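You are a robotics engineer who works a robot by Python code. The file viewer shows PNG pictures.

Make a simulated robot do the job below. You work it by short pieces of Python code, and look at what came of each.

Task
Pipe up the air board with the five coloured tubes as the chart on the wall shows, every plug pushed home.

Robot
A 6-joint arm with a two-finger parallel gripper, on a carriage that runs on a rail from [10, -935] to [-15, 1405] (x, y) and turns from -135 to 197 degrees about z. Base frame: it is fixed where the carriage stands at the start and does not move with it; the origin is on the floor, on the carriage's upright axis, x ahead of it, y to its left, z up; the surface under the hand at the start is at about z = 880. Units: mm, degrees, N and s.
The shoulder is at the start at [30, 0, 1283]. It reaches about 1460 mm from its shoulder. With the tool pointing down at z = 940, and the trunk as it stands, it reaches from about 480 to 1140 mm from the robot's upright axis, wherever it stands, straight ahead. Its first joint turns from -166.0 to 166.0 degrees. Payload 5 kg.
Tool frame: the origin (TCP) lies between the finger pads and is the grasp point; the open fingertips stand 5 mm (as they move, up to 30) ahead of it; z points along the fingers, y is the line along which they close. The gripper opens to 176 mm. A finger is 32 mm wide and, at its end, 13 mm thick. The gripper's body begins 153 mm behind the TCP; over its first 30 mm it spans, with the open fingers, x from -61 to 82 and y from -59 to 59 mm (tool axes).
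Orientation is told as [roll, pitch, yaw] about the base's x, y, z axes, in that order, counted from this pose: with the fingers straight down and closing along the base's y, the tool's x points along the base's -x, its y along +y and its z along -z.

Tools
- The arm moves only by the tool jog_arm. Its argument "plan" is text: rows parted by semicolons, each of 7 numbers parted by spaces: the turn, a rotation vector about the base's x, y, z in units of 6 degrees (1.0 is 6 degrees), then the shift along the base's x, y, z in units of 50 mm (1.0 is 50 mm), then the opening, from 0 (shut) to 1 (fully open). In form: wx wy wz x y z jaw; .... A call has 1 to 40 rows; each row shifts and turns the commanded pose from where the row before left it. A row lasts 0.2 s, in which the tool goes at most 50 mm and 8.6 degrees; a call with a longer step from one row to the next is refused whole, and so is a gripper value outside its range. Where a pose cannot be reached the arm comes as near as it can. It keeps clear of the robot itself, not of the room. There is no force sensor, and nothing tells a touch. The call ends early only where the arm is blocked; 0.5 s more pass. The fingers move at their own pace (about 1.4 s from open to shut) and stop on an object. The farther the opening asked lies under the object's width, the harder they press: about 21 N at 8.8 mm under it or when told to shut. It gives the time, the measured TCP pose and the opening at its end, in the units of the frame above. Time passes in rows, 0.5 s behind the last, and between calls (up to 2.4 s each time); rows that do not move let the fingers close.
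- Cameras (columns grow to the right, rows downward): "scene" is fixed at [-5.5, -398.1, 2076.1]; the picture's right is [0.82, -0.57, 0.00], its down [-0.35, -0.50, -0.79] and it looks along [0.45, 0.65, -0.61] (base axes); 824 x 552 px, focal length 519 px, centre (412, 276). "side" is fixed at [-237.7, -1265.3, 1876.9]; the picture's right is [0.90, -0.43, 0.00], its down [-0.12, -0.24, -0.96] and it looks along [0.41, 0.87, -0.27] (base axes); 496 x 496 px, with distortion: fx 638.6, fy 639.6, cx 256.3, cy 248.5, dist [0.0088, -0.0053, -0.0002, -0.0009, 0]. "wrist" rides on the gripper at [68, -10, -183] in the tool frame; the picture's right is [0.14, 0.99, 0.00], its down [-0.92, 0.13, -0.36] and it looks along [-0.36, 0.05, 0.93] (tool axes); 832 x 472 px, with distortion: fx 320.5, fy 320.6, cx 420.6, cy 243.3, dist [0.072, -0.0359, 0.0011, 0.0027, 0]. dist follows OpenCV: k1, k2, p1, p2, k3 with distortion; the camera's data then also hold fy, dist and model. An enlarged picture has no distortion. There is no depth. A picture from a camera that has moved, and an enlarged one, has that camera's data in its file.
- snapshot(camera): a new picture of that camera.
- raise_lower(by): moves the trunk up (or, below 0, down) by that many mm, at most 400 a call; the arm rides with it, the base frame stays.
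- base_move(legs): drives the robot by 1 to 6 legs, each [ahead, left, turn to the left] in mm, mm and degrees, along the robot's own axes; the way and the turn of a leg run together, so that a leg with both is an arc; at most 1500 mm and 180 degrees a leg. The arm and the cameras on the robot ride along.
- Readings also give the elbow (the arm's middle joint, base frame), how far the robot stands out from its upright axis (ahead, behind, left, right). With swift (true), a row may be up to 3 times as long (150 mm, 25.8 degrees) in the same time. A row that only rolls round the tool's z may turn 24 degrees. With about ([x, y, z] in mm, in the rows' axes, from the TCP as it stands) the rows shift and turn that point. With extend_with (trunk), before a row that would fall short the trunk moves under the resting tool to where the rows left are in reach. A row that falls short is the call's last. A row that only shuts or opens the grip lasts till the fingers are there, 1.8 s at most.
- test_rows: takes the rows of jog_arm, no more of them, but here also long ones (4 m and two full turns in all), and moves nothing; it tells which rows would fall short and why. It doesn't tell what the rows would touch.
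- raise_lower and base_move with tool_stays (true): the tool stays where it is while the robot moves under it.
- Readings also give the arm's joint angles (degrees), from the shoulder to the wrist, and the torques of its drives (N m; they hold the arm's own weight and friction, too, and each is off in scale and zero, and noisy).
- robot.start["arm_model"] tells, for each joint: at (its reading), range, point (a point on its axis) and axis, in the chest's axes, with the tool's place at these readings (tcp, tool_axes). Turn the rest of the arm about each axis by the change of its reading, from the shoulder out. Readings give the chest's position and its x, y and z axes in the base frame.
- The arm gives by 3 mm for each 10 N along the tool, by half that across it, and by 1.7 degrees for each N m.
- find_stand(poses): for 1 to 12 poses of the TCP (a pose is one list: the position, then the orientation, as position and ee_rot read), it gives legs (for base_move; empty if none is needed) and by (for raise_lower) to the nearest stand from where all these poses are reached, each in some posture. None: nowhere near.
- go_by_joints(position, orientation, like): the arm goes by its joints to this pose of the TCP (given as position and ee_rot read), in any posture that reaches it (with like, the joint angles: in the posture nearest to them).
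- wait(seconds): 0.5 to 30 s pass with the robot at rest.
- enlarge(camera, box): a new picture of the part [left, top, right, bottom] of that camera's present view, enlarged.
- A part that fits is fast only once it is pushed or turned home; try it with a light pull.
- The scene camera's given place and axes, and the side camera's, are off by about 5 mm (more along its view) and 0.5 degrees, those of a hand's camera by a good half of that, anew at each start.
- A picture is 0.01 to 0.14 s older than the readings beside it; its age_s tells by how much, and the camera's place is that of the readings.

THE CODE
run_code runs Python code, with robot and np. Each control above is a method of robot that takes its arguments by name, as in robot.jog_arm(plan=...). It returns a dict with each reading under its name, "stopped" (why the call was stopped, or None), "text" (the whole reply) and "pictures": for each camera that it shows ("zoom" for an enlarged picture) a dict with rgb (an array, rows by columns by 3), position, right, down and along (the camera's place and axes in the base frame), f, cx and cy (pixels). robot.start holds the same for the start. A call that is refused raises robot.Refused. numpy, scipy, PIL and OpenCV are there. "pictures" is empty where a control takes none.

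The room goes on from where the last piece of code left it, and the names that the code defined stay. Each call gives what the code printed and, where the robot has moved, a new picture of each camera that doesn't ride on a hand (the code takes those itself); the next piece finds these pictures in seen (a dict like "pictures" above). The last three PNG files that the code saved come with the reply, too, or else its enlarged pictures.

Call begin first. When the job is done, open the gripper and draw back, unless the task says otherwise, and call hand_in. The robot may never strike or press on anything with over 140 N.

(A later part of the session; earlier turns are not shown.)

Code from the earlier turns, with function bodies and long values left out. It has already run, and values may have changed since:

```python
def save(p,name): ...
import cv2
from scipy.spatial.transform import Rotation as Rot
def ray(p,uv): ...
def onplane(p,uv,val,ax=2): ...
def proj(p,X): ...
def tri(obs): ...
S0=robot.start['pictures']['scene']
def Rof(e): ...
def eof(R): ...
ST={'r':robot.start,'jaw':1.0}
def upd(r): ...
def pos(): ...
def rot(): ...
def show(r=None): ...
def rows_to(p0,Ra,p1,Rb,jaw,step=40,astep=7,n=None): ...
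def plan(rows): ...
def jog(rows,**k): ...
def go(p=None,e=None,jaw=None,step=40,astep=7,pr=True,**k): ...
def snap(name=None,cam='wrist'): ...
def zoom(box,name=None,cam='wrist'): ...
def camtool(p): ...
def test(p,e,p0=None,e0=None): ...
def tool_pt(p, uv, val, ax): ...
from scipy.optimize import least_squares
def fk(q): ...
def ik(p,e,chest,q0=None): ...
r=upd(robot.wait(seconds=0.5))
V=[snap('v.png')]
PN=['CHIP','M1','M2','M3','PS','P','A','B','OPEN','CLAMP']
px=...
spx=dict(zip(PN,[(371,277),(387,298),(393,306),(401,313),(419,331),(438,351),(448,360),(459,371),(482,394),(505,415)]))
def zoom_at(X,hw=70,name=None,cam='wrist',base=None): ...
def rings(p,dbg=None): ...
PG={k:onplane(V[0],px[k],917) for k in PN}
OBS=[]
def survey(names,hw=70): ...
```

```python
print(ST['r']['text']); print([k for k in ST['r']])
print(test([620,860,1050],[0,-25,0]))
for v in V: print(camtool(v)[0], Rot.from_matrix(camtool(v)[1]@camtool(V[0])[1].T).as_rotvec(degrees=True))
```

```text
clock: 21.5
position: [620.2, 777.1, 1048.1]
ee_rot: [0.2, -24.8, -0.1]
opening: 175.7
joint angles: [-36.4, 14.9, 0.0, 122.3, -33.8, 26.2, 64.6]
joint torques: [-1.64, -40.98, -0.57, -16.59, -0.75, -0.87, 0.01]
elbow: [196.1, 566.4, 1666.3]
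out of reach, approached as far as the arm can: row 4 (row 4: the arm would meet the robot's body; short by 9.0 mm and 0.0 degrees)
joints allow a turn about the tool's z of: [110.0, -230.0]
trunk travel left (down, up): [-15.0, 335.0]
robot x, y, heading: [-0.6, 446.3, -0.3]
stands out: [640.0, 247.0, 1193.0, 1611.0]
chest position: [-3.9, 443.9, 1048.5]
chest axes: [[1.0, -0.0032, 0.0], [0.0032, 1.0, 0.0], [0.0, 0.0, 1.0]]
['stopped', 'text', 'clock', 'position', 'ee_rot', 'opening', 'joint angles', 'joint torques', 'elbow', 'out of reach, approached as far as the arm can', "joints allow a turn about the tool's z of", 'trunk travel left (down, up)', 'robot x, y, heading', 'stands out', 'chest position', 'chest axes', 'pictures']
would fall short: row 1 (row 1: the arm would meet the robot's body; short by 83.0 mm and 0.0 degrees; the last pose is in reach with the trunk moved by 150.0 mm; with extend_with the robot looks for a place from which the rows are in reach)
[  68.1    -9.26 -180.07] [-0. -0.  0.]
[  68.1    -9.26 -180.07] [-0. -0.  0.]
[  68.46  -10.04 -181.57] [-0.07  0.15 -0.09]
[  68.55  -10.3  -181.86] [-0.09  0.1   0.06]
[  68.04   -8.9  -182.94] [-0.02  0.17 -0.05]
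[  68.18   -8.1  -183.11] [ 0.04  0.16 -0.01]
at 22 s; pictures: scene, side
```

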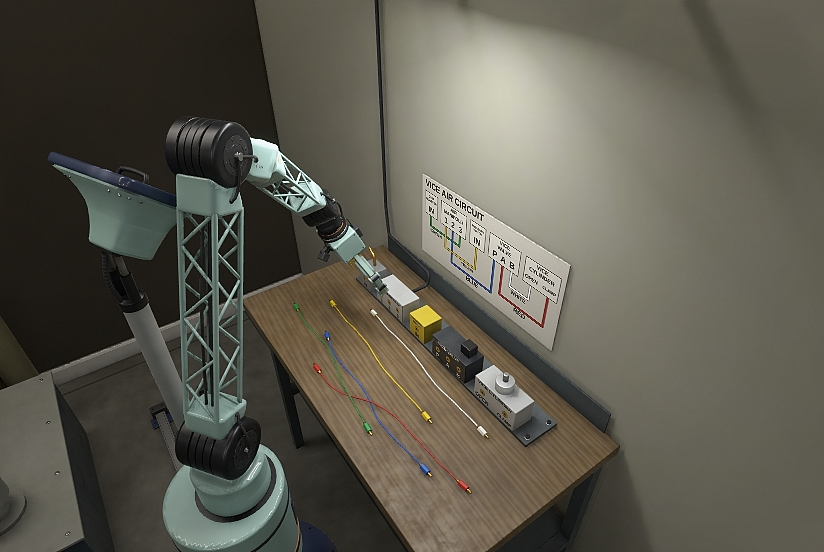

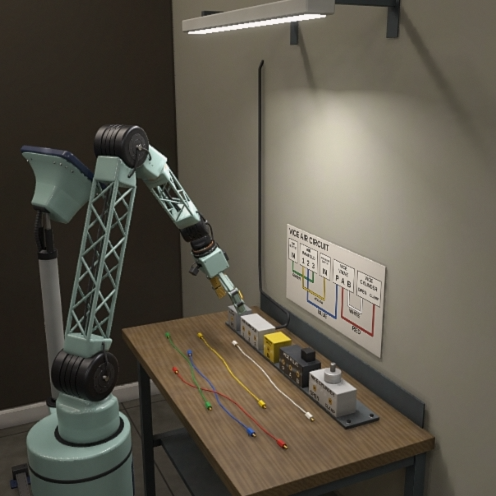

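```python
OOR='out of reach, approached as far as the arm can'
class Short(Exception): pass
def jog(rows,**k):
    for i in range(0,len(rows),40):
        r=upd(robot.jog_arm(plan=plan(rows[i:i+40]),**k))
        if r['stopped']: show(); raise Short('STOPPED '+str(r['stopped']))
        if OOR in r: show(); raise Short(str(r[OOR]))
    return r
for k in PN:
    o=[(z,uv) for kk,z,uv,i in OBS if kk==k]; PG[k]=tri(o)[0]
go([600,640,1100],[0,0,0])
r=upd(robot.base_move(legs=[[0,180,0]],tool_stays=True)); show(); print(r['robot x, y, heading'])
for p,e in [([540,600,1040],[0,0,0]),([520,420,1060],[0,0,-60]),([500,300,1060],[0,0,-90]),([520,600,1060],[0,0,0]),([500,700,1060],[0,0,70]),([600,640,1020],[0,-10,0])]:
    go(p,e); survey(PN)
save(V[-4],'v.png'); save(V[-2],'v2.png')
```

```text
t 23.4 p [597.6, 638.5, 1099.6] e [0.4, -0.2, 0.5] open 175.7 q [-18.7, 13.4, 0.0, 112.2, 0.5, 54.1, 17.9] tq [-1.15, -40.17, -0.74, -18.11, 0.1, -0.18, -0.09] stop None
t 27.8 p [597.2, 640.6, 1100.9] e [0.4, -0.2, 0.3] open 175.7 q [-1.4, 11.1, 0.0, 115.5, 0.6, 53.2, 0.5] tq [-1.55, -37.63, -0.45, -18.57, -0.12, -0.24, -0.07] stop None
[-6.6, 624.5, -0.5]
t 29.0 p [540.3, 599.1, 1037.1] e [0.2, 0.2, 0.1] open 175.7 q [2.7, 10.3, 0.0, 125.9, 0.1, 44.0, -2.9] tq [-1.57, -34.19, -0.71, -15.37, 0.02, -0.28, -0.15] stop None
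['M1', 'M2', 'M3', 'PS', 'P', 'A']
t 31.9 p [519.7, 420.2, 1059.8] e [-0.1, -0.4, -60.0] open 175.7 q [22.1, 10.2, 0.0, 122.5, -0.5, 47.0, 38.1] tq [-1.44, -35.16, -0.51, -16.4, -0.17, -0.38, -0.1] stop None
['M3', 'PS', 'A', 'B', 'OPEN', 'CLAMP']
t 33.4 p [498.7, 300.9, 1063.1] e [0.1, 0.5, -90.3] open 175.7 q [34.6, 13.4, 0.0, 117.7, 0.7, 49.2, 55.0] tq [-0.74, -38.91, -0.82, -17.06, 0.32, -0.21, -0.26] stop None
['A', 'B', 'CLAMP']
t 36.6 p [522.3, 601.7, 1060.0] e [-0.4, -0.2, 0.3] open 175.7 q [2.2, 7.5, 0.0, 126.4, -0.5, 45.9, -2.4] tq [-1.67, -31.22, -0.53, -15.89, -0.29, -0.37, 0.08] stop None
['M1', 'M2', 'M3', 'PS', 'P', 'A', 'B']
t 39.0 p [497.7, 700.5, 1059.2] e [-0.1, 0.1, 70.0] open 175.7 q [-9.1, 6.1, 0.0, 128.4, -0.1, 45.5, -61.1] tq [-0.99, -30.23, -0.8, -16.7, -0.19, -0.27, -0.06] stop None
['CHIP', 'M1', 'M2', 'PS']
t 41.8 p [600.6, 637.7, 1020.9] e [0.3, -10.1, -0.2] open 175.7 q [-1.3, 11.9, 0.0, 127.3, 0.1, 30.7, 1.2] tq [-1.26, -34.95, -0.81, -16.45, 0.03, -0.76, -0.18] stop None
['CHIP', 'M2', 'M3', 'PS', 'B']
at 42 s; pictures: scene, side, v.png, v2.png
```

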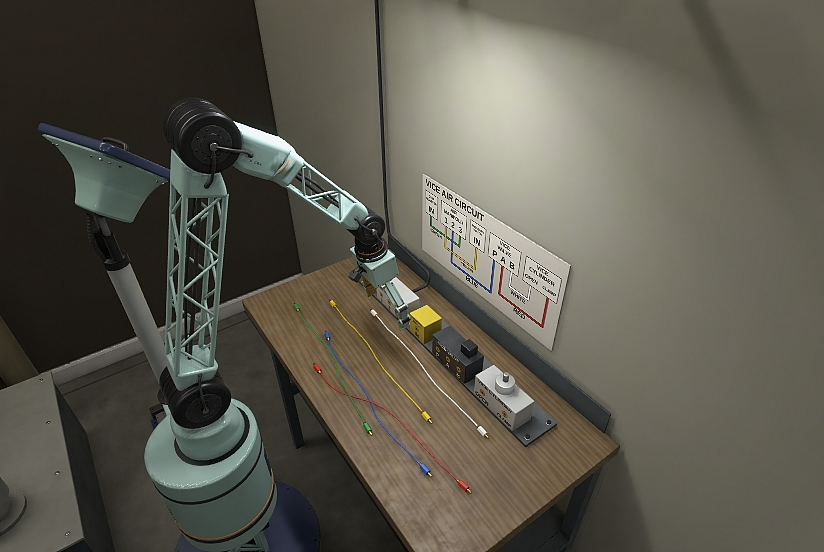

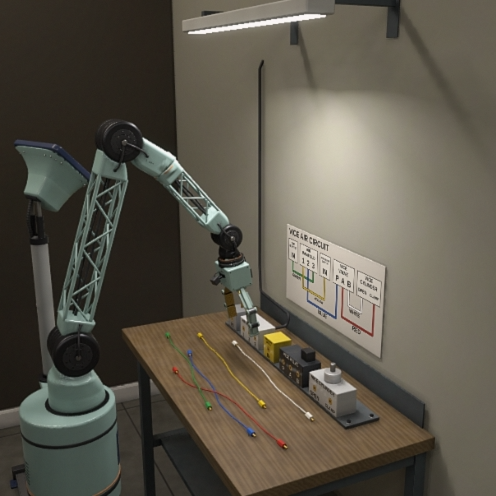

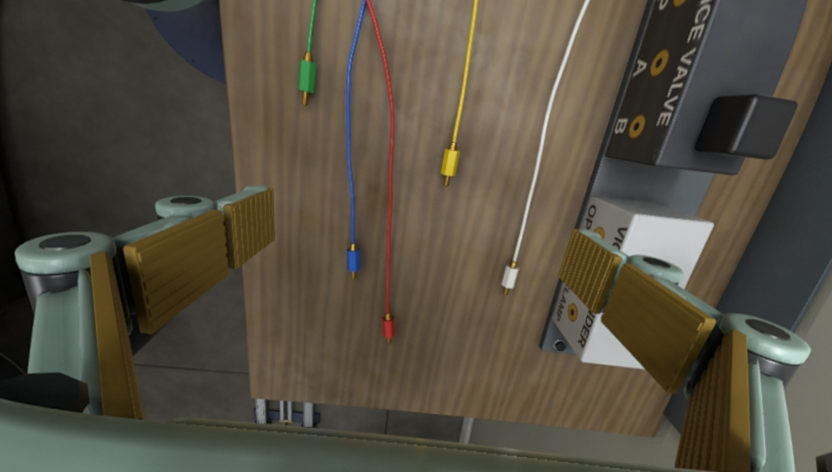

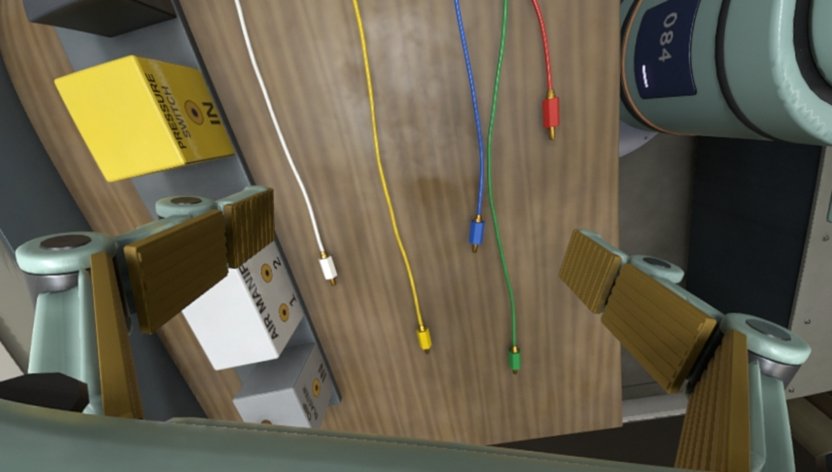

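```python
def camM(p): return np.stack([p['right'],p['down'],p['along']],1)
def corr(p,c):
    q=dict(p); M=camM(p)
    q['position']=np.array(p['position'])+M@c[:3]
    M=M@Rot.from_rotvec(c[3:6],degrees=True).as_matrix()
    q['right'],q['down'],q['along']=M.T
    return q
nv=len(V)
def res(x,per=True,sig=0.5):
    c=x[:6]; P=x[6:36].reshape(10,3); dv=x[36:].reshape(nv,6); out=[]
    for k,z,uv,i in OBS:
        q=corr(z,c+dv[i]); out+=list((proj(q,P[PN.index(k)])-uv)/1.0)
    return np.r_[out,c[:3]/3,c[3:]/0.3,(dv[:,:3]/sig).ravel(),(dv[:,3:]/0.08).ravel()]
x0=np.r_[np.zeros(6),np.array([PG[k] for k in PN]).ravel(),np.zeros(nv*6)]
s=least_squares(res,x0,loss='soft_l1')
cov=np.linalg.inv(s.jac.T@s.jac)
print(s.x[:6],np.sqrt(np.diag(cov))[:6]); print(s.x[6:36].reshape(10,3)); print(s.x[36:].reshape(nv,6))
print(np.round(s.fun[:2*len(OBS)],1))
print(np.mean([camtool(v)[0] for v in V],0))
```

```text
[-1.45  2.54  2.6  -0.02 -0.    0.02] [0.51 0.72 1.1  0.08 0.09 0.08]
[[676.16 913.14 929.94]
 [677.41 802.52 929.88]
 [677.75 752.24 930.01]
 [678.17 702.01 930.16]
 [679.24 591.66 930.35]
 [680.3  481.54 930.52]
 [680.63 431.54 930.62]
 [681.25 381.53 930.59]
 [682.37 276.58 930.59]
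 [683.27 186.58 930.45]]
[[ 0.    0.    0.    0.    0.    0.  ]
 [-0.4   0.19 -0.87 -0.03  0.03  0.01]
 [-0.   -0.17  0.14  0.02 -0.04  0.13]
 [ 0.12  0.14  0.29 -0.02 -0.03 -0.05]
 [-0.05  0.31 -0.24 -0.03 -0.17  0.01]
 [-0.35 -0.2  -0.16  0.03 -0.06  0.02]
 [ 0.25 -0.26  0.44  0.06  0.03 -0.  ]
 [ 0.21 -0.19  0.13 -0.    0.   -0.03]
 [ 0.12  0.11 -0.14 -0.01  0.03  0.02]
 [-0.11  0.07 -0.68 -0.04  0.03  0.09]
 [ 0.1   0.23  0.21 -0.    0.05 -0.12]
 [-0.03 -0.18  0.52  0.03  0.03 -0.04]]
[ 0.3  0.1  0.2  0.4 -0.1 -0.1 -0.1  0.1 -0.1 -0.2 -0.2 -0.4 -0.1 -0.2 -0.1  0.4  0.   0.1 -0.1  0.2  0.   0.1  0.  -0.1  0.  -0.1  0.1 -0.3 -0.2 -0.1 -0.1
 -0.2  0.1  0.   0.2  0.3 -0.   0.1 -0.1  0.   0.1  0.  -0.1  0.3 -0.2 -0.1  0.2 -0.   0.2  0.1  0.  -0.4  0.2  0.1  0.1  0.1 -0.5  0.2 -0.  -0.1  0.1  0.
 -0.1  0.1  0.  -0.2 -0.1  0.2  0.  -0.2 -0.1 -0.   0.1 -0.  -0.2 -0.1 -0.1  0.2  0.2 -0.2  0.  -0.1  0.2 -0.1  0.1  0.1 -0.   0.2 -0.1 -0.2  0.2 -0.   0.1
 -0.3 -0.  -0.1  0.   0.3 -0.1 -0.1  0.2  0.2 -0.1  0.1  0.5  0.2  0.1  0.1 -0.1 -0.  -0.3 -0.  -0.2 -0.  -0.3  0.   0.3 -0.2  0.3 -0.1  0.   0.  -0.  -0.1
 -0.2  0.3  0.  -0.  -0.2 -0.1  0.  -0.1 -0.1  0.   0.2  0.1]
[  68.04   -9.39 -182.02]
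at 42 s; pictures: none, as the robot has not moved
```

```python
CC=s.x[:6].copy(); CC[3:]=0
PORT={k:s.x[6:36].reshape(10,3)[i].copy() for i,k in enumerate(PN)}
YAW=0.57
def snap(name=None,cam='wrist'):
    p=robot.snapshot(camera=cam)['pictures'][cam]
    if cam=='wrist': p=corr(p,CC)
    p['tcp']=pos(); p['R']=rot()
    if name: save(p,name)
    return p
def zoom(box,name=None,cam='wrist'):
    p=robot.enlarge(camera=cam,box=[int(x) for x in box])['pictures']['zoom']
    if cam=='wrist': p=corr(p,CC)
    p['tcp']=pos(); p['R']=rot()
    if name: save(p,name)
    return p
Vc=[corr(v,CC) for v in V]
wa=onplane(Vc[-4],(510,276),888); wb=onplane(Vc[-2],(328,267),888); print(wa,wb)
print(onplane(Vc[-4],(451,163),888),onplane(Vc[-4],(353,260),888),onplane(Vc[-4],(389,327),888),onplane(Vc[-4],(307,75),888))
print(onplane(Vc[-2],(424,338),888),onplane(Vc[-2],(477,232),888),onplane(Vc[-2],(551,111),888),onplane(Vc[-2],(515,359),888))
go([620,300,1020],[0,0,0],jaw=0.27); 
go([600,wa[1]+60,960],[0,0,0]); A1=zoom_at(wa,70,'a1.png')
go([600,wa[1]-60,960],[0,0,0]); A2=zoom_at(wa,70,'a2.png')
zoom([270,210,400,370],'chart.png','side');
```

```text
[621.22 202.08 888.  ] [630.41 775.15 888.  ]
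[527.45 325.86 888.  ] [429.46 197.88 888.  ] [481.89 108.81 888.  ] [374.38 388.6  888.  ]
[538.26 900.9  888.  ] [447.5  768.58 888.  ] [357.56 657.13 888.  ] [425.27 958.66 888.  ]
t 44.0 p [621.1, 299.3, 1018.9] e [0.8, -0.2, 0.0] open 47.3 q [28.8, 23.3, 0.0, 107.9, 1.0, 49.0, -29.7] tq [-0.38, -48.91, -0.87, -17.11, 0.32, -0.02, -0.41] stop None
t 44.9 p [597.2, 266.2, 962.0] e [-0.4, -0.2, 0.1] open 47.3 q [31.7, 26.0, 0.0, 111.7, -0.6, 41.9, -31.6] tq [-1.57, -51.57, -0.69, -16.02, -0.01, -0.42, -0.11] stop None
t 46.4 p [602.2, 138.4, 959.4] e [-0.3, 0.3, 0.1] open 47.3 q [39.7, 31.7, 0.0, 100.9, -0.5, 47.3, -39.6] tq [-1.05, -58.84, -0.7, -16.93, -0.03, -0.11, -0.17] stop None
at 46 s; pictures: scene, side, a1.png, a2.png, chart.png
```

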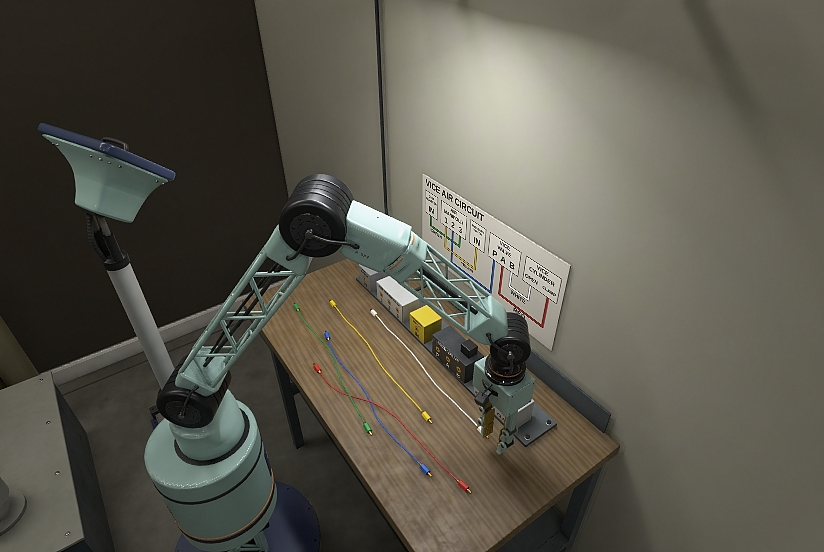

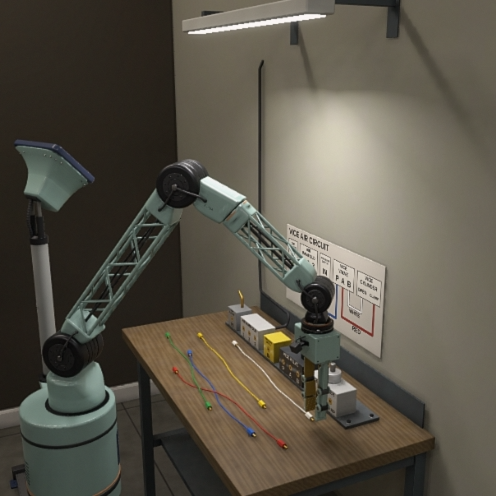

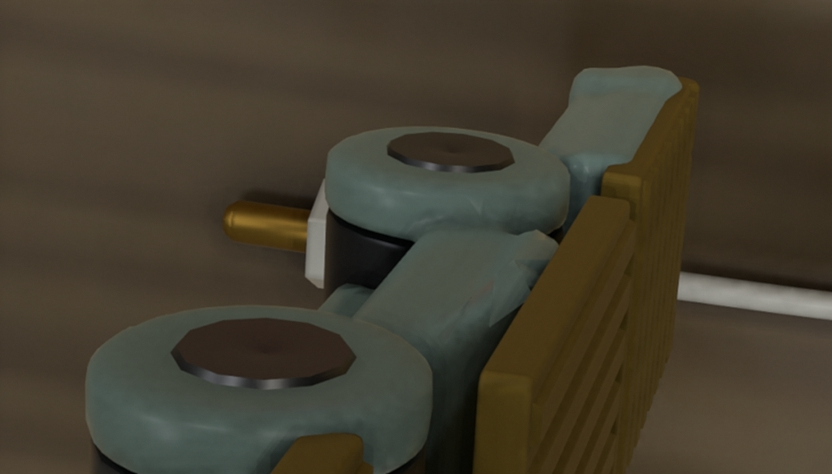

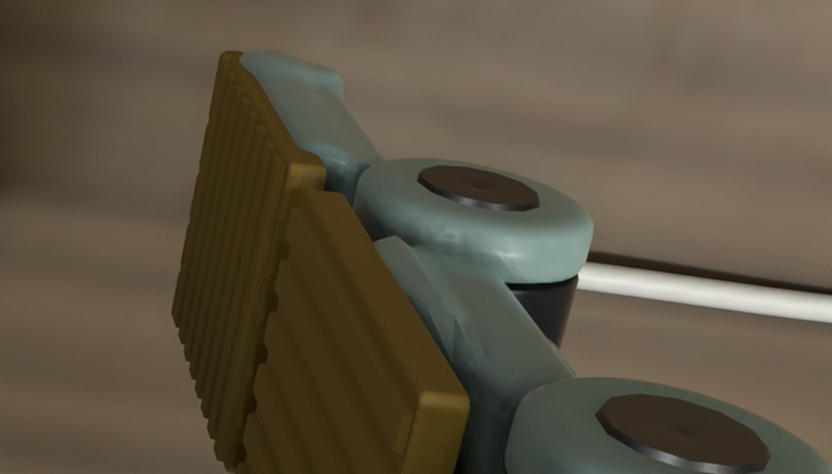

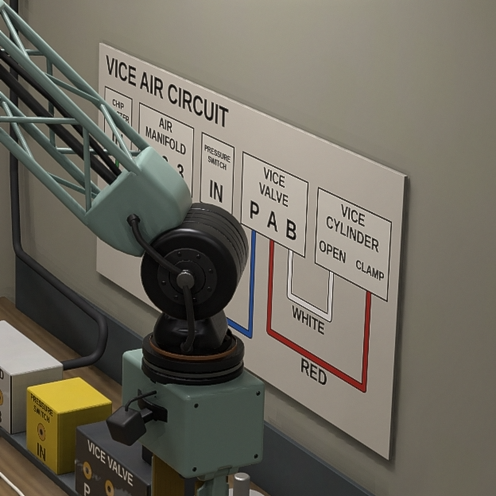

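```python
CT=np.mean([camtool(v)[0] for v in V[1:]],0); CR=Rot.from_matrix([camtool(v)[1] for v in V[1:]]).mean().as_matrix()
CTc=CT+CR@CC[:3]; print(CT,CTc)
def pose_of(p):
    R=camM(p)@CR.T; U,_,Vt=np.linalg.svd(R); R=U@Vt
    return np.array(p['position'])-R@CTc, R
def est():
    return pose_of(snap())
CMD={}
def sync():
    CMD['p'],CMD['R']=est()
def go(p=None,e=None,jaw=None,step=40,astep=7,pr=True,hold=0,n=None,**k):
    if jaw is not None: ST['jaw']=jaw
    p=CMD['p'] if p is None else np.array(p,float)
    R=CMD['R'] if e is None else (Rof(e) if np.ndim(e)==1 else e)
    rows=rows_to(CMD['p'],CMD['R'],p,R,ST['jaw'],step,astep,n)+[[0]*6+[ST['jaw']]]*hold
    try: r=jog(rows,**k)
    except Short: sync(); raise
    CMD['p'],CMD['R']=p.copy(),R
    if pr: rep()
    return r
def rep():
    P,R=est(); r=ST['r']
    print('t',r['clock'],'est',P,eof(R),'err',P-CMD['p'],Rot.from_matrix(R@CMD['R'].T).as_rotvec(degrees=True),'read-est',pos()-P,'open',r['opening'],'tq',r['joint torques'])
sync()
go([600,160,980],[0,0,-90])
go([590,160,950]); A1=zoom_at(wa,70,'a1.png')
go([615,235,950]); A2=zoom_at(wa,70,'a2.png')
go([570,150,950]); A3=zoom_at(wa,70,'a3.png')
```

```text
[  68.04   -9.4  -182.2 ] [  64.55  -10.37 -180.7 ]
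t 49.5 est [598.97 162.85 978.5 ] [ -0.25  -0.03 -90.12] err [-1.03  2.85 -1.5 ] [-0.03  0.25 -0.12] read-est [ 0.23 -0.15  0.5 ] open 47.3 tq [-1.34, -56.45, -0.97, -16.95, -0.01, -0.22, -0.08]
t 50.1 est [590.2  160.78 949.42] [ -0.09   0.06 -89.83] err [ 0.2   0.78 -0.58] [0.06 0.09 0.17] read-est [-1.5   0.42  0.48] open 47.3 tq [-1.39, -55.65, -0.66, -15.69, -0.01, -0.32, -0.06]
t 50.9 est [616.84 236.46 950.31] [ -0.39  -0.48 -89.94] err [1.84 1.46 0.31] [-0.48  0.39  0.06] read-est [-1.34 -0.96 -0.81] open 47.3 tq [-2.98, -55.54, -0.24, -16.04, -0.62, -0.32, 0.28]
t 51.9 est [571.79 150.91 945.21] [  0.08   0.6  -89.88] err [ 1.79  0.91 -4.79] [ 0.6  -0.08  0.12] read-est [-1.49 -1.21  0.59] open 47.3 tq [-0.2, -57.42, -1.0, -15.6, 0.41, -0.28, -0.42]
at 52 s; pictures: scene, side, a1.png, a2.png, a3.png
```

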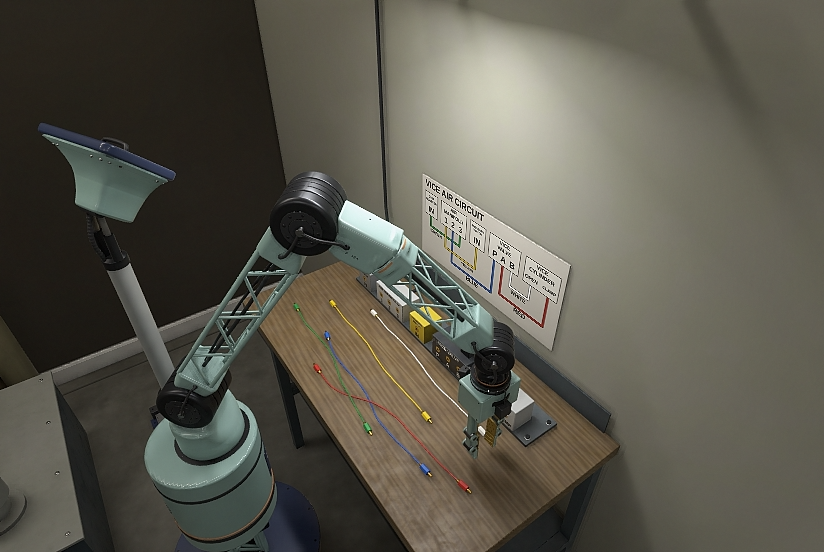

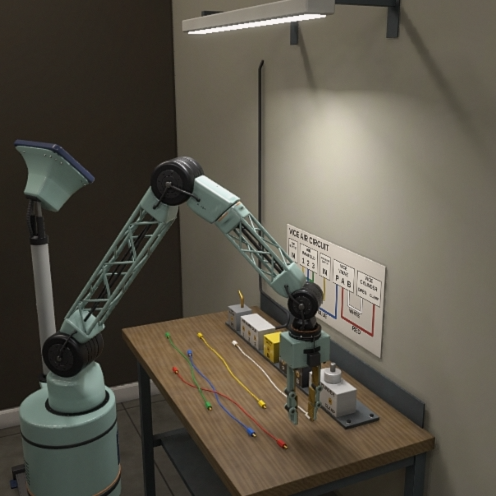

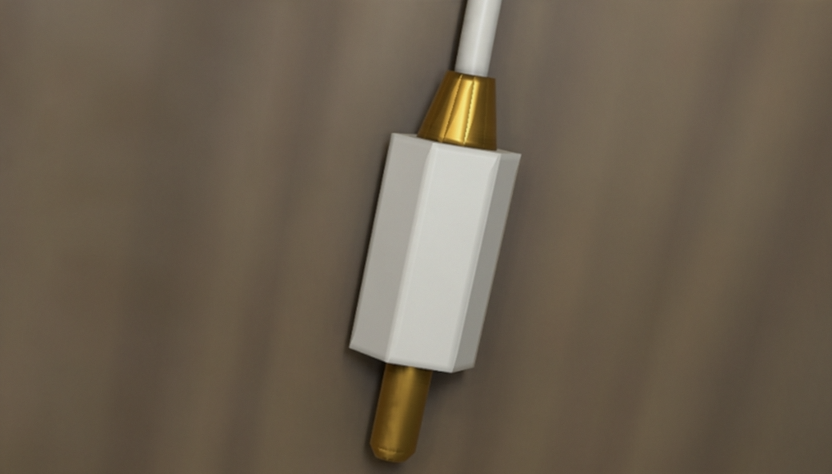

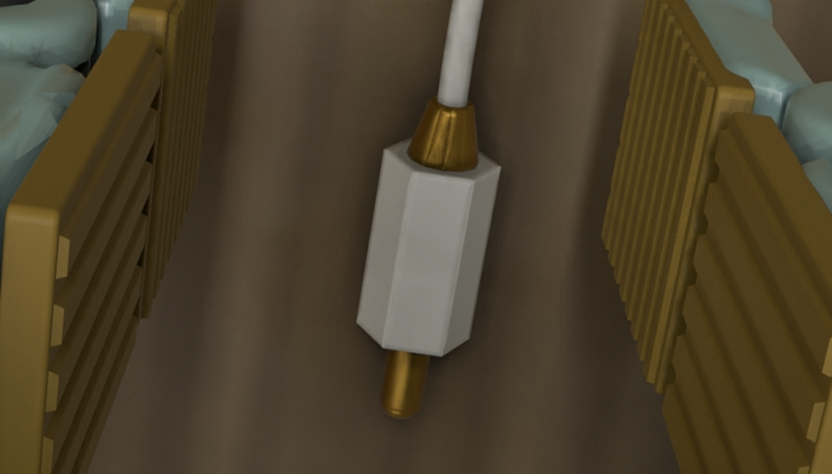

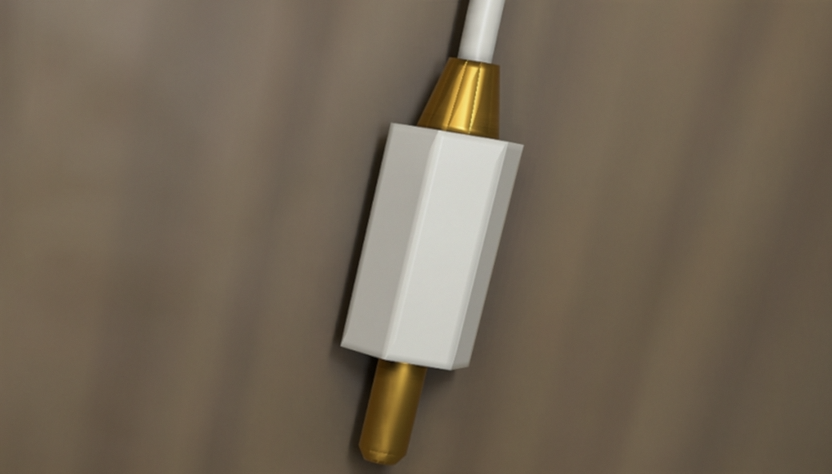

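```python
c1=[(433,142),(500,152),(388,362),(453,372),(392,133),(521,154),(349,348),(472,368),(389,463),(473,74)]
c2=[(414,170),(473,179),(383,347),(442,356),(385,149),(501,166),(357,322),(470,338),(399,419),(453,102)]
c3=[(440,130),(508,141),(388,360),(455,370),(390,123),(523,144),(341,346),(469,366),(379,465),(476,61)]
Q=[]
for a,b,c in zip(c1,c2,c3):
    X,rs=tri([(A1,a),(A2,b),(A3,c)]); Q.append(X); print(X,np.round(rs,2))
Q=np.array(Q); print(np.linalg.norm(Q[0]-Q[2]),np.linalg.norm(Q[1]-Q[3]),np.linalg.norm(Q[4]-Q[5]),np.linalg.norm(Q[6]-Q[7]))
upd(robot.wait(seconds=1)); rep()
upd(robot.wait(seconds=1)); rep()
```

```text
[619.18 214.08 893.88] [0.35 0.26 0.18]
[627.1  214.05 894.2 ] [0.35 0.28 0.13]
[618.7  188.14 894.83] [0.37 0.42 0.15]
[626.79 188.1  895.08] [0.33 0.33 0.15]
[615.12 214.02 886.92] [0.39 0.17 0.24]
[631.05 213.9  887.17] [0.4  0.17 0.25]
[614.72 188.04 887.47] [0.41 0.2  0.24]
[630.7  187.79 887.34] [0.38 0.11 0.29]
[622.33 174.58 888.86] [0.32 0.07 0.39]
[623.31 222.07 887.38] [0.43 0.26 0.21]
25.970294613594973 25.973623580448944 15.930497774778397 15.979003899347045
t 52.9 est [570.9  152.23 944.93] [ -0.24   0.11 -89.93] err [ 0.9   2.23 -5.07] [0.11 0.24 0.07] read-est [-0.5  -2.23  1.27] open 47.3 tq [-1.45, -56.71, -0.59, -15.85, 0.01, -0.32, -0.12]
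t 53.9 est [570.9  152.24 944.93] [ -0.24   0.11 -89.94] err [ 0.9   2.24 -5.07] [0.11 0.24 0.06] read-est [-0.5  -2.24  1.27] open 47.3 tq [-1.49, -56.61, -0.28, -15.93, -0.04, -0.33, -0.15]
at 54 s; pictures: scene, side
```

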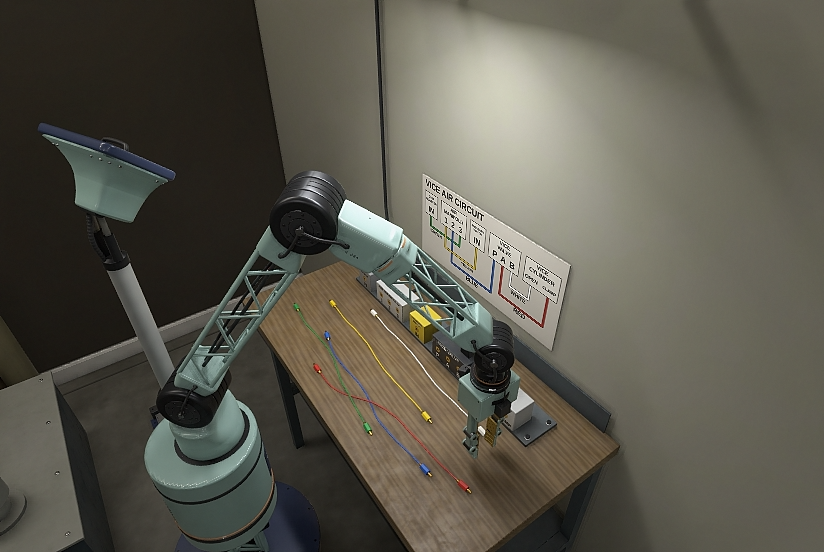

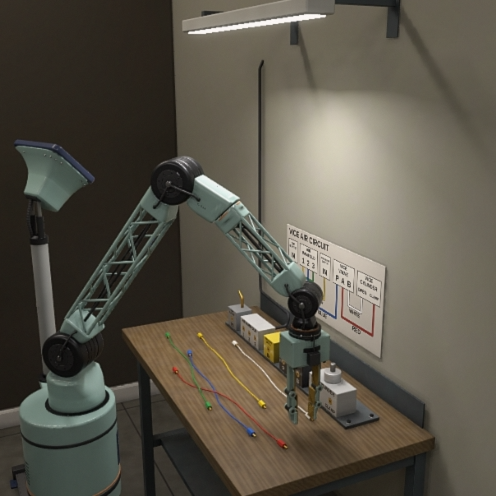

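```python
sync()
p0=CMD['p'].copy()
for d in [(0,0,0),(0,0,2),(0,0,4),(0,0,6),(0,0,4),(0,0,2),(0,0,0),(2,0,0),(4,0,0),(2,0,0),(0,0,0),(0,1,0),(0,2,0),(0,3,0),(0,0,0),(0,0,30),(0,0,0),(30,0,0),(0,0,0)]:
    print(d,end=' '); go(p0+d,step=8,hold=1)
```

```text
(0, 0, 0) t 54.3 est [570.9  152.23 944.93] [ -0.24   0.11 -89.94] err [-0.   -0.01  0.  ] [-0. -0. -0.] read-est [-0.5  -2.23  1.27] open 47.3 tq [-1.09, -56.45, -0.53, -15.3, -0.04, -0.28, -0.09]
(0, 0, 2) t 54.8 est [569.84 151.8  949.45] [ -0.25   0.01 -89.88] err [-1.06 -0.43  2.53] [-0.11  0.01  0.06] read-est [ 1.26  1.2  -1.35] open 47.3 tq [-1.13, -55.59, -0.4, -15.67, 0.02, -0.4, -0.12]
(0, 0, 4) t 55.3 est [569.36 152.46 952.76] [ -0.2    0.09 -89.92] err [-1.54  0.22  3.84] [-0.03 -0.05  0.01] read-est [-0.06 -0.66 -0.56] open 47.3 tq [-1.64, -55.62, -0.85, -15.62, 0.04, -0.37, -0.09]
(0, 0, 6) t 55.8 est [567.92 150.37 954.12] [ -0.15  -0.04 -89.83] err [-2.98 -1.86  3.19] [-0.15 -0.1   0.1 ] read-est [1.38 1.73 1.58] open 47.3 tq [-0.74, -54.9, -0.45, -16.2, 0.07, -0.35, -0.19]
(0, 0, 4) t 56.3 est [568.86 151.33 953.84] [ -0.22   0.02 -89.94] err [-2.04 -0.91  4.92] [-0.1  -0.02  0.  ] read-est [ 0.24  0.47 -1.54] open 47.3 tq [-1.3, -55.53, -0.56, -15.47, -0.03, -0.37, -0.15]
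(0, 0, 2) t 56.8 est [569.86 150.88 951.27] [ -0.18   0.   -89.97] err [-1.04 -1.36  4.34] [-0.11 -0.06 -0.04] read-est [-1.36  1.12  0.03] open 47.3 tq [-1.51, -56.75, -0.77, -15.9, -0.08, -0.25, -0.05]
(0, 0, 0) t 57.6 est [568.08 152.37 949.16] [ -0.24  -0.   -89.95] err [-2.82  0.13  4.24] [-0.12 -0.   -0.02] read-est [ 0.92 -0.07  0.64] open 47.3 tq [-1.15, -56.62, -0.54, -15.94, 0.01, -0.3, -0.15]
(2, 0, 0) t 58.1 est [570.79 154.04 949.33] [ -0.2    0.11 -89.89] err [-2.11  1.8   4.41] [-0.   -0.04  0.04] read-est [-0.39 -1.74  0.57] open 47.3 tq [-1.3, -56.39, -1.09, -15.89, -0.15, -0.36, -0.09]
(4, 0, 0) t 58.6 est [572.78 151.54 950.53] [ -0.19   0.12 -90.  ] err [-2.12 -0.7   5.6 ] [ 0.   -0.05 -0.07] read-est [-0.58  1.46 -0.83] open 47.3 tq [-1.18, -56.95, -0.83, -16.25, -0.08, -0.26, -0.06]
(2, 0, 0) t 59.2 est [571.6  152.46 949.95] [ -0.14   0.03 -89.89] err [-1.3   0.23  5.02] [-0.09 -0.11  0.05] read-est [-1.5   0.04 -0.95] open 47.3 tq [-1.57, -56.53, -1.0, -15.76, -0.12, -0.38, -0.01]
(0, 0, 0) t 59.7 est [568.04 151.35 948.44] [ -0.17   0.11 -89.84] err [-2.86 -0.89  3.51] [-0.   -0.07  0.1 ] read-est [ 0.06  0.75 -0.04] open 47.3 tq [-0.75, -56.64, -0.46, -15.94, -0.05, -0.28, -0.12]
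(0, 1, 0) t 60.3 est [568.1  153.85 950.34] [ -0.14   0.12 -89.97] err [-2.8   0.61  5.41] [ 0.   -0.11 -0.03] read-est [ 0.1  -0.35  0.86] open 47.3 tq [-1.55, -55.8, -1.4, -15.46, -0.12, -0.29, -0.06]
(0, 2, 0) t 60.8 est [569.06 155.04 949.57] [ -0.18   0.08 -89.88] err [-1.84  0.8   4.65] [-0.03 -0.06  0.06] read-est [ 0.14 -0.54  0.83] open 47.3 tq [-1.16, -55.86, -0.53, -15.53, -0.1, -0.4, -0.03]
(0, 3, 0) t 61.2 est [569.   155.06 949.43] [ -0.2    0.12 -89.88] err [-1.9  -0.18  4.5 ] [ 0.   -0.04  0.05] read-est [ 0.2  -0.66  0.77] open 47.3 tq [-1.35, -55.68, -0.47, -16.26, 0.02, -0.2, -0.13]
(0, 0, 0) t 61.8 est [567.88 151.94 949.87] [ -0.12   0.18 -89.94] err [-3.02 -0.3   4.94] [ 0.06 -0.12  0.  ] read-est [-0.28 -0.24 -0.37] open 47.3 tq [-1.09, -56.44, -0.8, -16.55, -0.04, -0.2, -0.06]
(0, 0, 30) t 63.1 est [566.59 150.68 978.7 ] [ -0.19  -0.03 -89.92] err [-4.31 -1.55  3.78] [-0.14 -0.05  0.02] read-est [1.81 1.22 1.3 ] open 47.3 tq [-0.85, -55.39, -0.75, -16.97, 0.07, -0.22, -0.15]
(0, 0, 0) t 64.4 est [568.59 150.72 948.61] [ -0.16   0.05 -90.  ] err [-2.32 -1.52  3.69] [-0.06 -0.08 -0.06] read-est [-0.79  0.28  1.19] open 47.3 tq [-1.53, -56.84, -0.87, -16.03, 0.01, -0.36, -0.1]
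(30, 0, 0) t 65.8 est [598.47 151.69 948.53] [ -0.23  -0.06 -89.9 ] err [-2.43 -0.55  3.61] [-0.17 -0.01  0.03] read-est [ 0.73 -0.59  0.27] open 47.3 tq [-0.63, -58.78, -0.45, -16.1, 0.01, -0.32, -0.16]
(0, 0, 0) t 67.1 est [569.43 150.74 947.81] [ -0.14   0.15 -89.95] err [-1.47 -1.5   2.88] [ 0.03 -0.11 -0.01] read-est [ 0.77 -0.44  1.39] open 47.3 tq [-2.05, -56.78, -0.63, -16.35, -0.02, -0.25, -0.05]
at 67 s; pictures: scene, side
```

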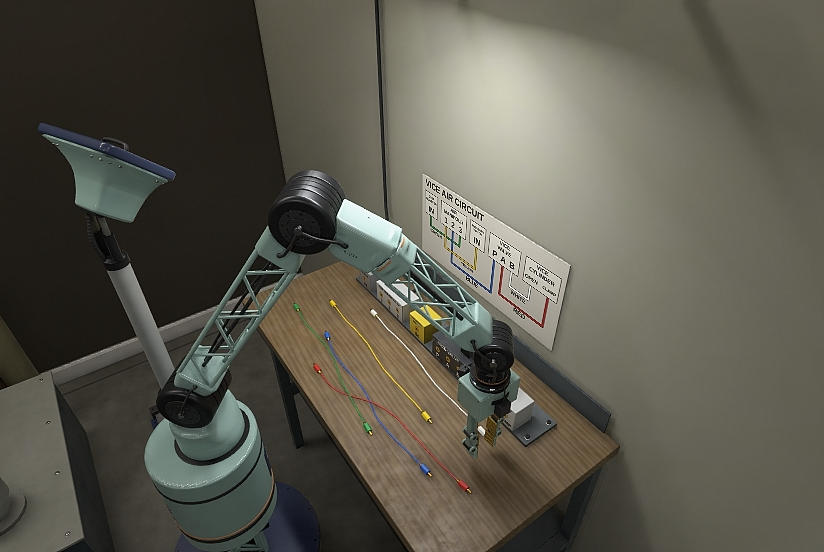

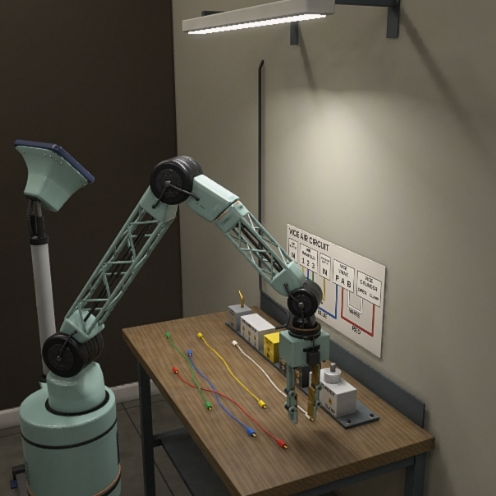

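```python
CMD['p']=np.array([568.7,151.7,949.3]); CMD['R']=Rof([-0.18,0.08,-89.92])
LOG=[]
def meas():
    P,R=est(); return 0.4*P+0.6*pos(), R
def rep():
    P,R=meas(); r=ST['r']; LOG.append((P-CMD['p']))
    print('t',r['clock'],'at',P,eof(R),'err',P-CMD['p'],Rot.from_matrix(R@CMD['R'].T).as_rotvec(degrees=True),'open',r['opening'],'tq',r['joint torques'])
go([568,150,922],[0,0,-90],jaw=16/176,step=8,hold=3)
t0=ST['r']['joint torques'][1]
for z in np.arange(916,899,-1.0):
    print(z,end=' ');go([568,150,z],step=3,hold=1)
    if ST['r']['joint torques'][1]-t0>4.5: break
T1=zoom([350,170,490,250],'t1.png')
go([568,150,930],step=5)
```

```text
t 68.6 at [569.01 149.33 921.87] [ -0.23   0.08 -89.97] err [ 1.01 -0.67 -0.13] [0.08 0.23 0.03] open 16.2 tq [-1.46, -57.78, -1.02, -15.58, -0.12, -0.29, -0.09]
916.0 t 69.5 at [568.66 149.42 914.36] [ -0.15   0.02 -89.89] err [ 0.66 -0.58 -1.64] [0.02 0.15 0.11] open 16.2 tq [-1.6, -57.81, -0.81, -15.73, -0.14, -0.13, -0.12]
915.0 t 70.0 at [568.3  148.92 914.81] [ -0.16   0.08 -89.97] err [ 0.3  -1.08 -0.19] [0.08 0.16 0.03] open 16.2 tq [-1.51, -58.18, -0.9, -15.53, -0.11, -0.24, -0.06]
914.0 t 70.4 at [568.32 148.94 915.02] [ -0.14   0.06 -89.97] err [ 0.32 -1.06  1.02] [0.06 0.14 0.03] open 16.2 tq [-1.14, -57.9, -0.6, -15.31, -0.12, -0.31, -0.15]
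913.0 t 70.9 at [568.26 149.82 913.35] [ -0.19   0.11 -89.87] err [ 0.26 -0.18  0.35] [0.11 0.19 0.13] open 16.2 tq [-1.21, -58.44, -0.71, -15.4, -0.14, -0.19, -0.1]
912.0 t 71.4 at [568.35 149.83 913.67] [ -0.17   0.09 -89.87] err [ 0.35 -0.17  1.67] [0.09 0.17 0.13] open 16.2 tq [-1.25, -58.0, -0.59, -15.25, -0.07, -0.34, -0.13]
911.0 t 71.9 at [568.39 148.63 911.45] [ -0.02   0.02 -89.91] err [ 0.39 -1.37  0.45] [0.02 0.02 0.09] open 16.2 tq [-1.49, -57.1, -0.92, -14.97, -0.05, -0.36, -0.07]
910.0 t 72.5 at [569.85 150.57 910.02] [ -0.09   0.07 -89.98] err [1.85 0.57 0.02] [0.07 0.09 0.02] open 16.2 tq [-1.98, -58.3, -0.66, -15.35, -0.09, -0.27, -0.09]
909.0 t 72.9 at [569.76 150.27 909.98] [ -0.1    0.11 -89.93] err [1.76 0.27 0.98] [0.11 0.1  0.07] open 16.2 tq [-1.32, -58.01, -0.59, -14.47, 0.0, -0.23, -0.1]
908.0 t 73.4 at [567.68 150.59 908.61] [ -0.13  -0.   -89.88] err [-0.32  0.59  0.61] [-0.    0.13  0.12] open 16.2 tq [-1.64, -58.57, -1.06, -15.07, -0.03, -0.23, -0.03]
907.0 t 73.9 at [568.68 149.71 908.5 ] [ -0.21   0.17 -89.91] err [ 0.68 -0.29  1.5 ] [0.17 0.21 0.09] open 16.1 tq [-1.58, -57.34, -0.49, -15.14, -0.1, -0.33, -0.03]
906.0 t 74.4 at [568.37 150.   908.86] [ -0.04  -0.08 -90.01] err [0.37 0.   2.86] [-0.08  0.04 -0.01] open 16.7 tq [-0.79, -56.06, -0.22, -13.41, 0.01, 0.27, -0.12]
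905.0 t 74.9 at [568.37 150.   908.84] [ -0.07  -0.05 -90.01] err [ 0.37 -0.    3.84] [-0.05  0.07 -0.01] open 16.7 tq [-1.3, -52.6, -1.06, -12.56, -0.03, -0.31, -0.14]
t 76.3 at [567.75 150.34 929.42] [ -0.11   0.12 -89.94] err [-0.25  0.34 -0.58] [0.12 0.11 0.06] open 16.7 tq [-1.45, -56.14, -1.04, -15.84, -0.05, -0.29, -0.1]
at 76 s; pictures: scene, side, t1.png
```

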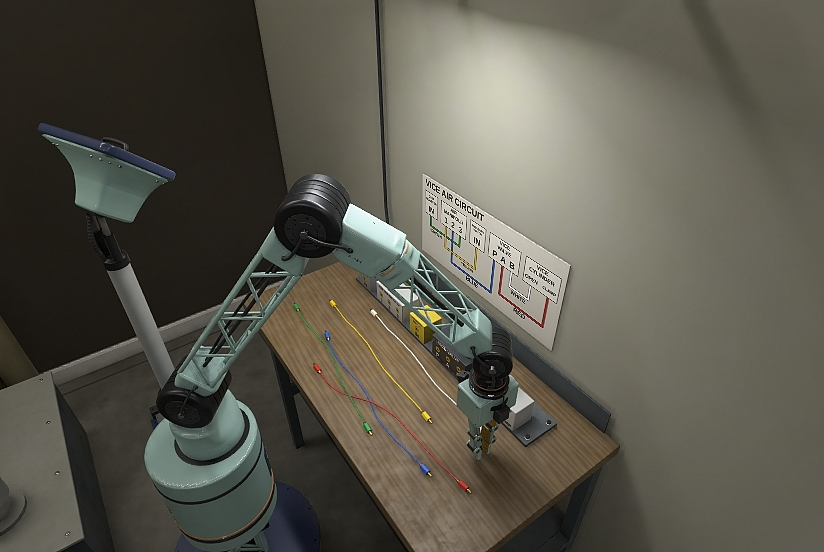

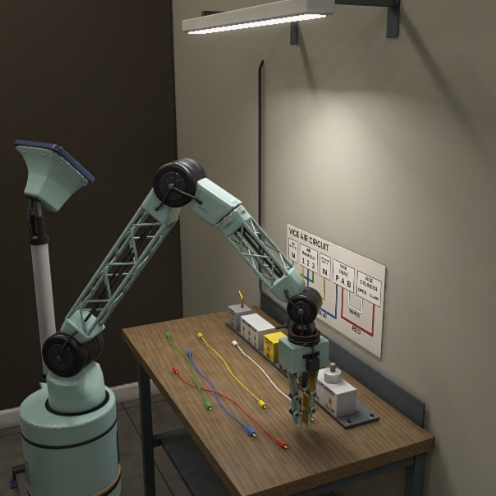

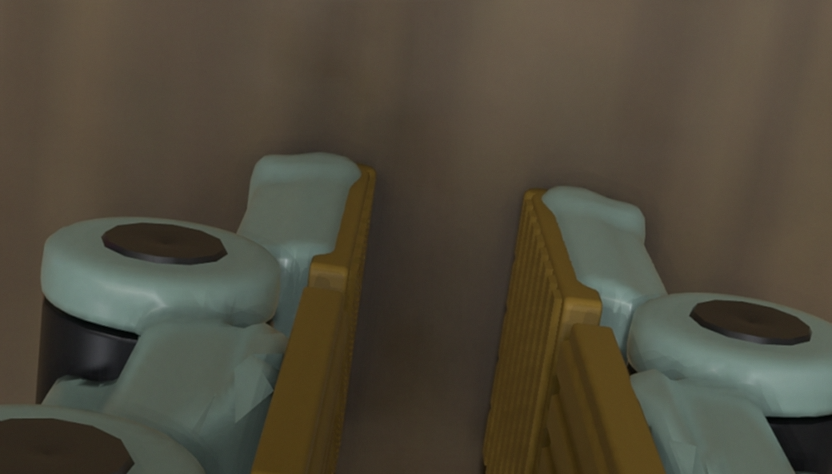

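```python
def toolcam(p):
    q=dict(p); R=pose_of(p)[1]
    # camera in the tool frame (free of reading noise)
    q['position']=CTc.copy(); q['right'],q['down'],q['along']=CR.T
    return q
print('wrist zoom axes same?',camM(T1)-camM(snap()))
Tt=toolcam(T1)
print(onplane(Tt,(375,172),28),onplane(Tt,(525,193),28))
for x in (18,20,22,24): print(x,onplane(Tt,(164,243),x,0),onplane(Tt,(751,321),x,0))
for uv in [(328,203),(477,221),(494,232),(585,240),(126,173),(300,192)]: print(onplane(Vc[0],uv,680.5,0))
for uv in [(302,205),(477,226),(333,210),(506,228)]: print(onplane(Vc[5] if uv[0] in(302,477) else Vc[2],uv,678 if uv[0] in(302,477) else 683,0))
go([568,150,960],[0,0,-20],step=20)
zs=zoom_at(pos()+[0,0,20],41,'zs.png','side')
zc=zoom_at(pos()+[0,0,10],69,'zc.png','scene')
zn=zoom([335,235,425,305],'zn.png','scene')
```

```text
wrist zoom axes same? [[ 0. -0.  0.]
 [-0.  0. -0.]
 [ 0.  0.  0.]]
[14.5  -8.45 28.  ] [14.44  8.52 28.  ]
18 [ 18.   -26.04 -22.66] [ 18.    25.28 -22.44]
20 [ 20.   -25.37 -29.45] [ 20.    23.75 -29.24]
22 [ 22.   -24.69 -36.24] [ 22.    22.22 -36.04]
24 [ 24.   -24.02 -43.03] [ 24.    20.69 -42.84]
[680.5  355.95 977.63]
[680.5  510.03 973.91]
[680.5  526.19 988.84]
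[680.5  620.96 982.24]
[680.5  161.24 973.99]
[680.5  324.07 965.26]
[678.   675.16 970.71]
[678.   831.85 967.79]
[683.  154.9 971.6]
[683.   312.22 964.94]
t 78.7 at [567.9 149.1 960.4] [  0.1    0.22 -20.  ] err [-0.1 -0.9  0.4] [0.17 0.17 0.  ] open 16.7 tq [-1.12, -55.77, -0.5, -16.36, -0.11, -0.21, -0.13]
at 79 s; pictures: scene, side, zs.png, zc.png, zn.png
```

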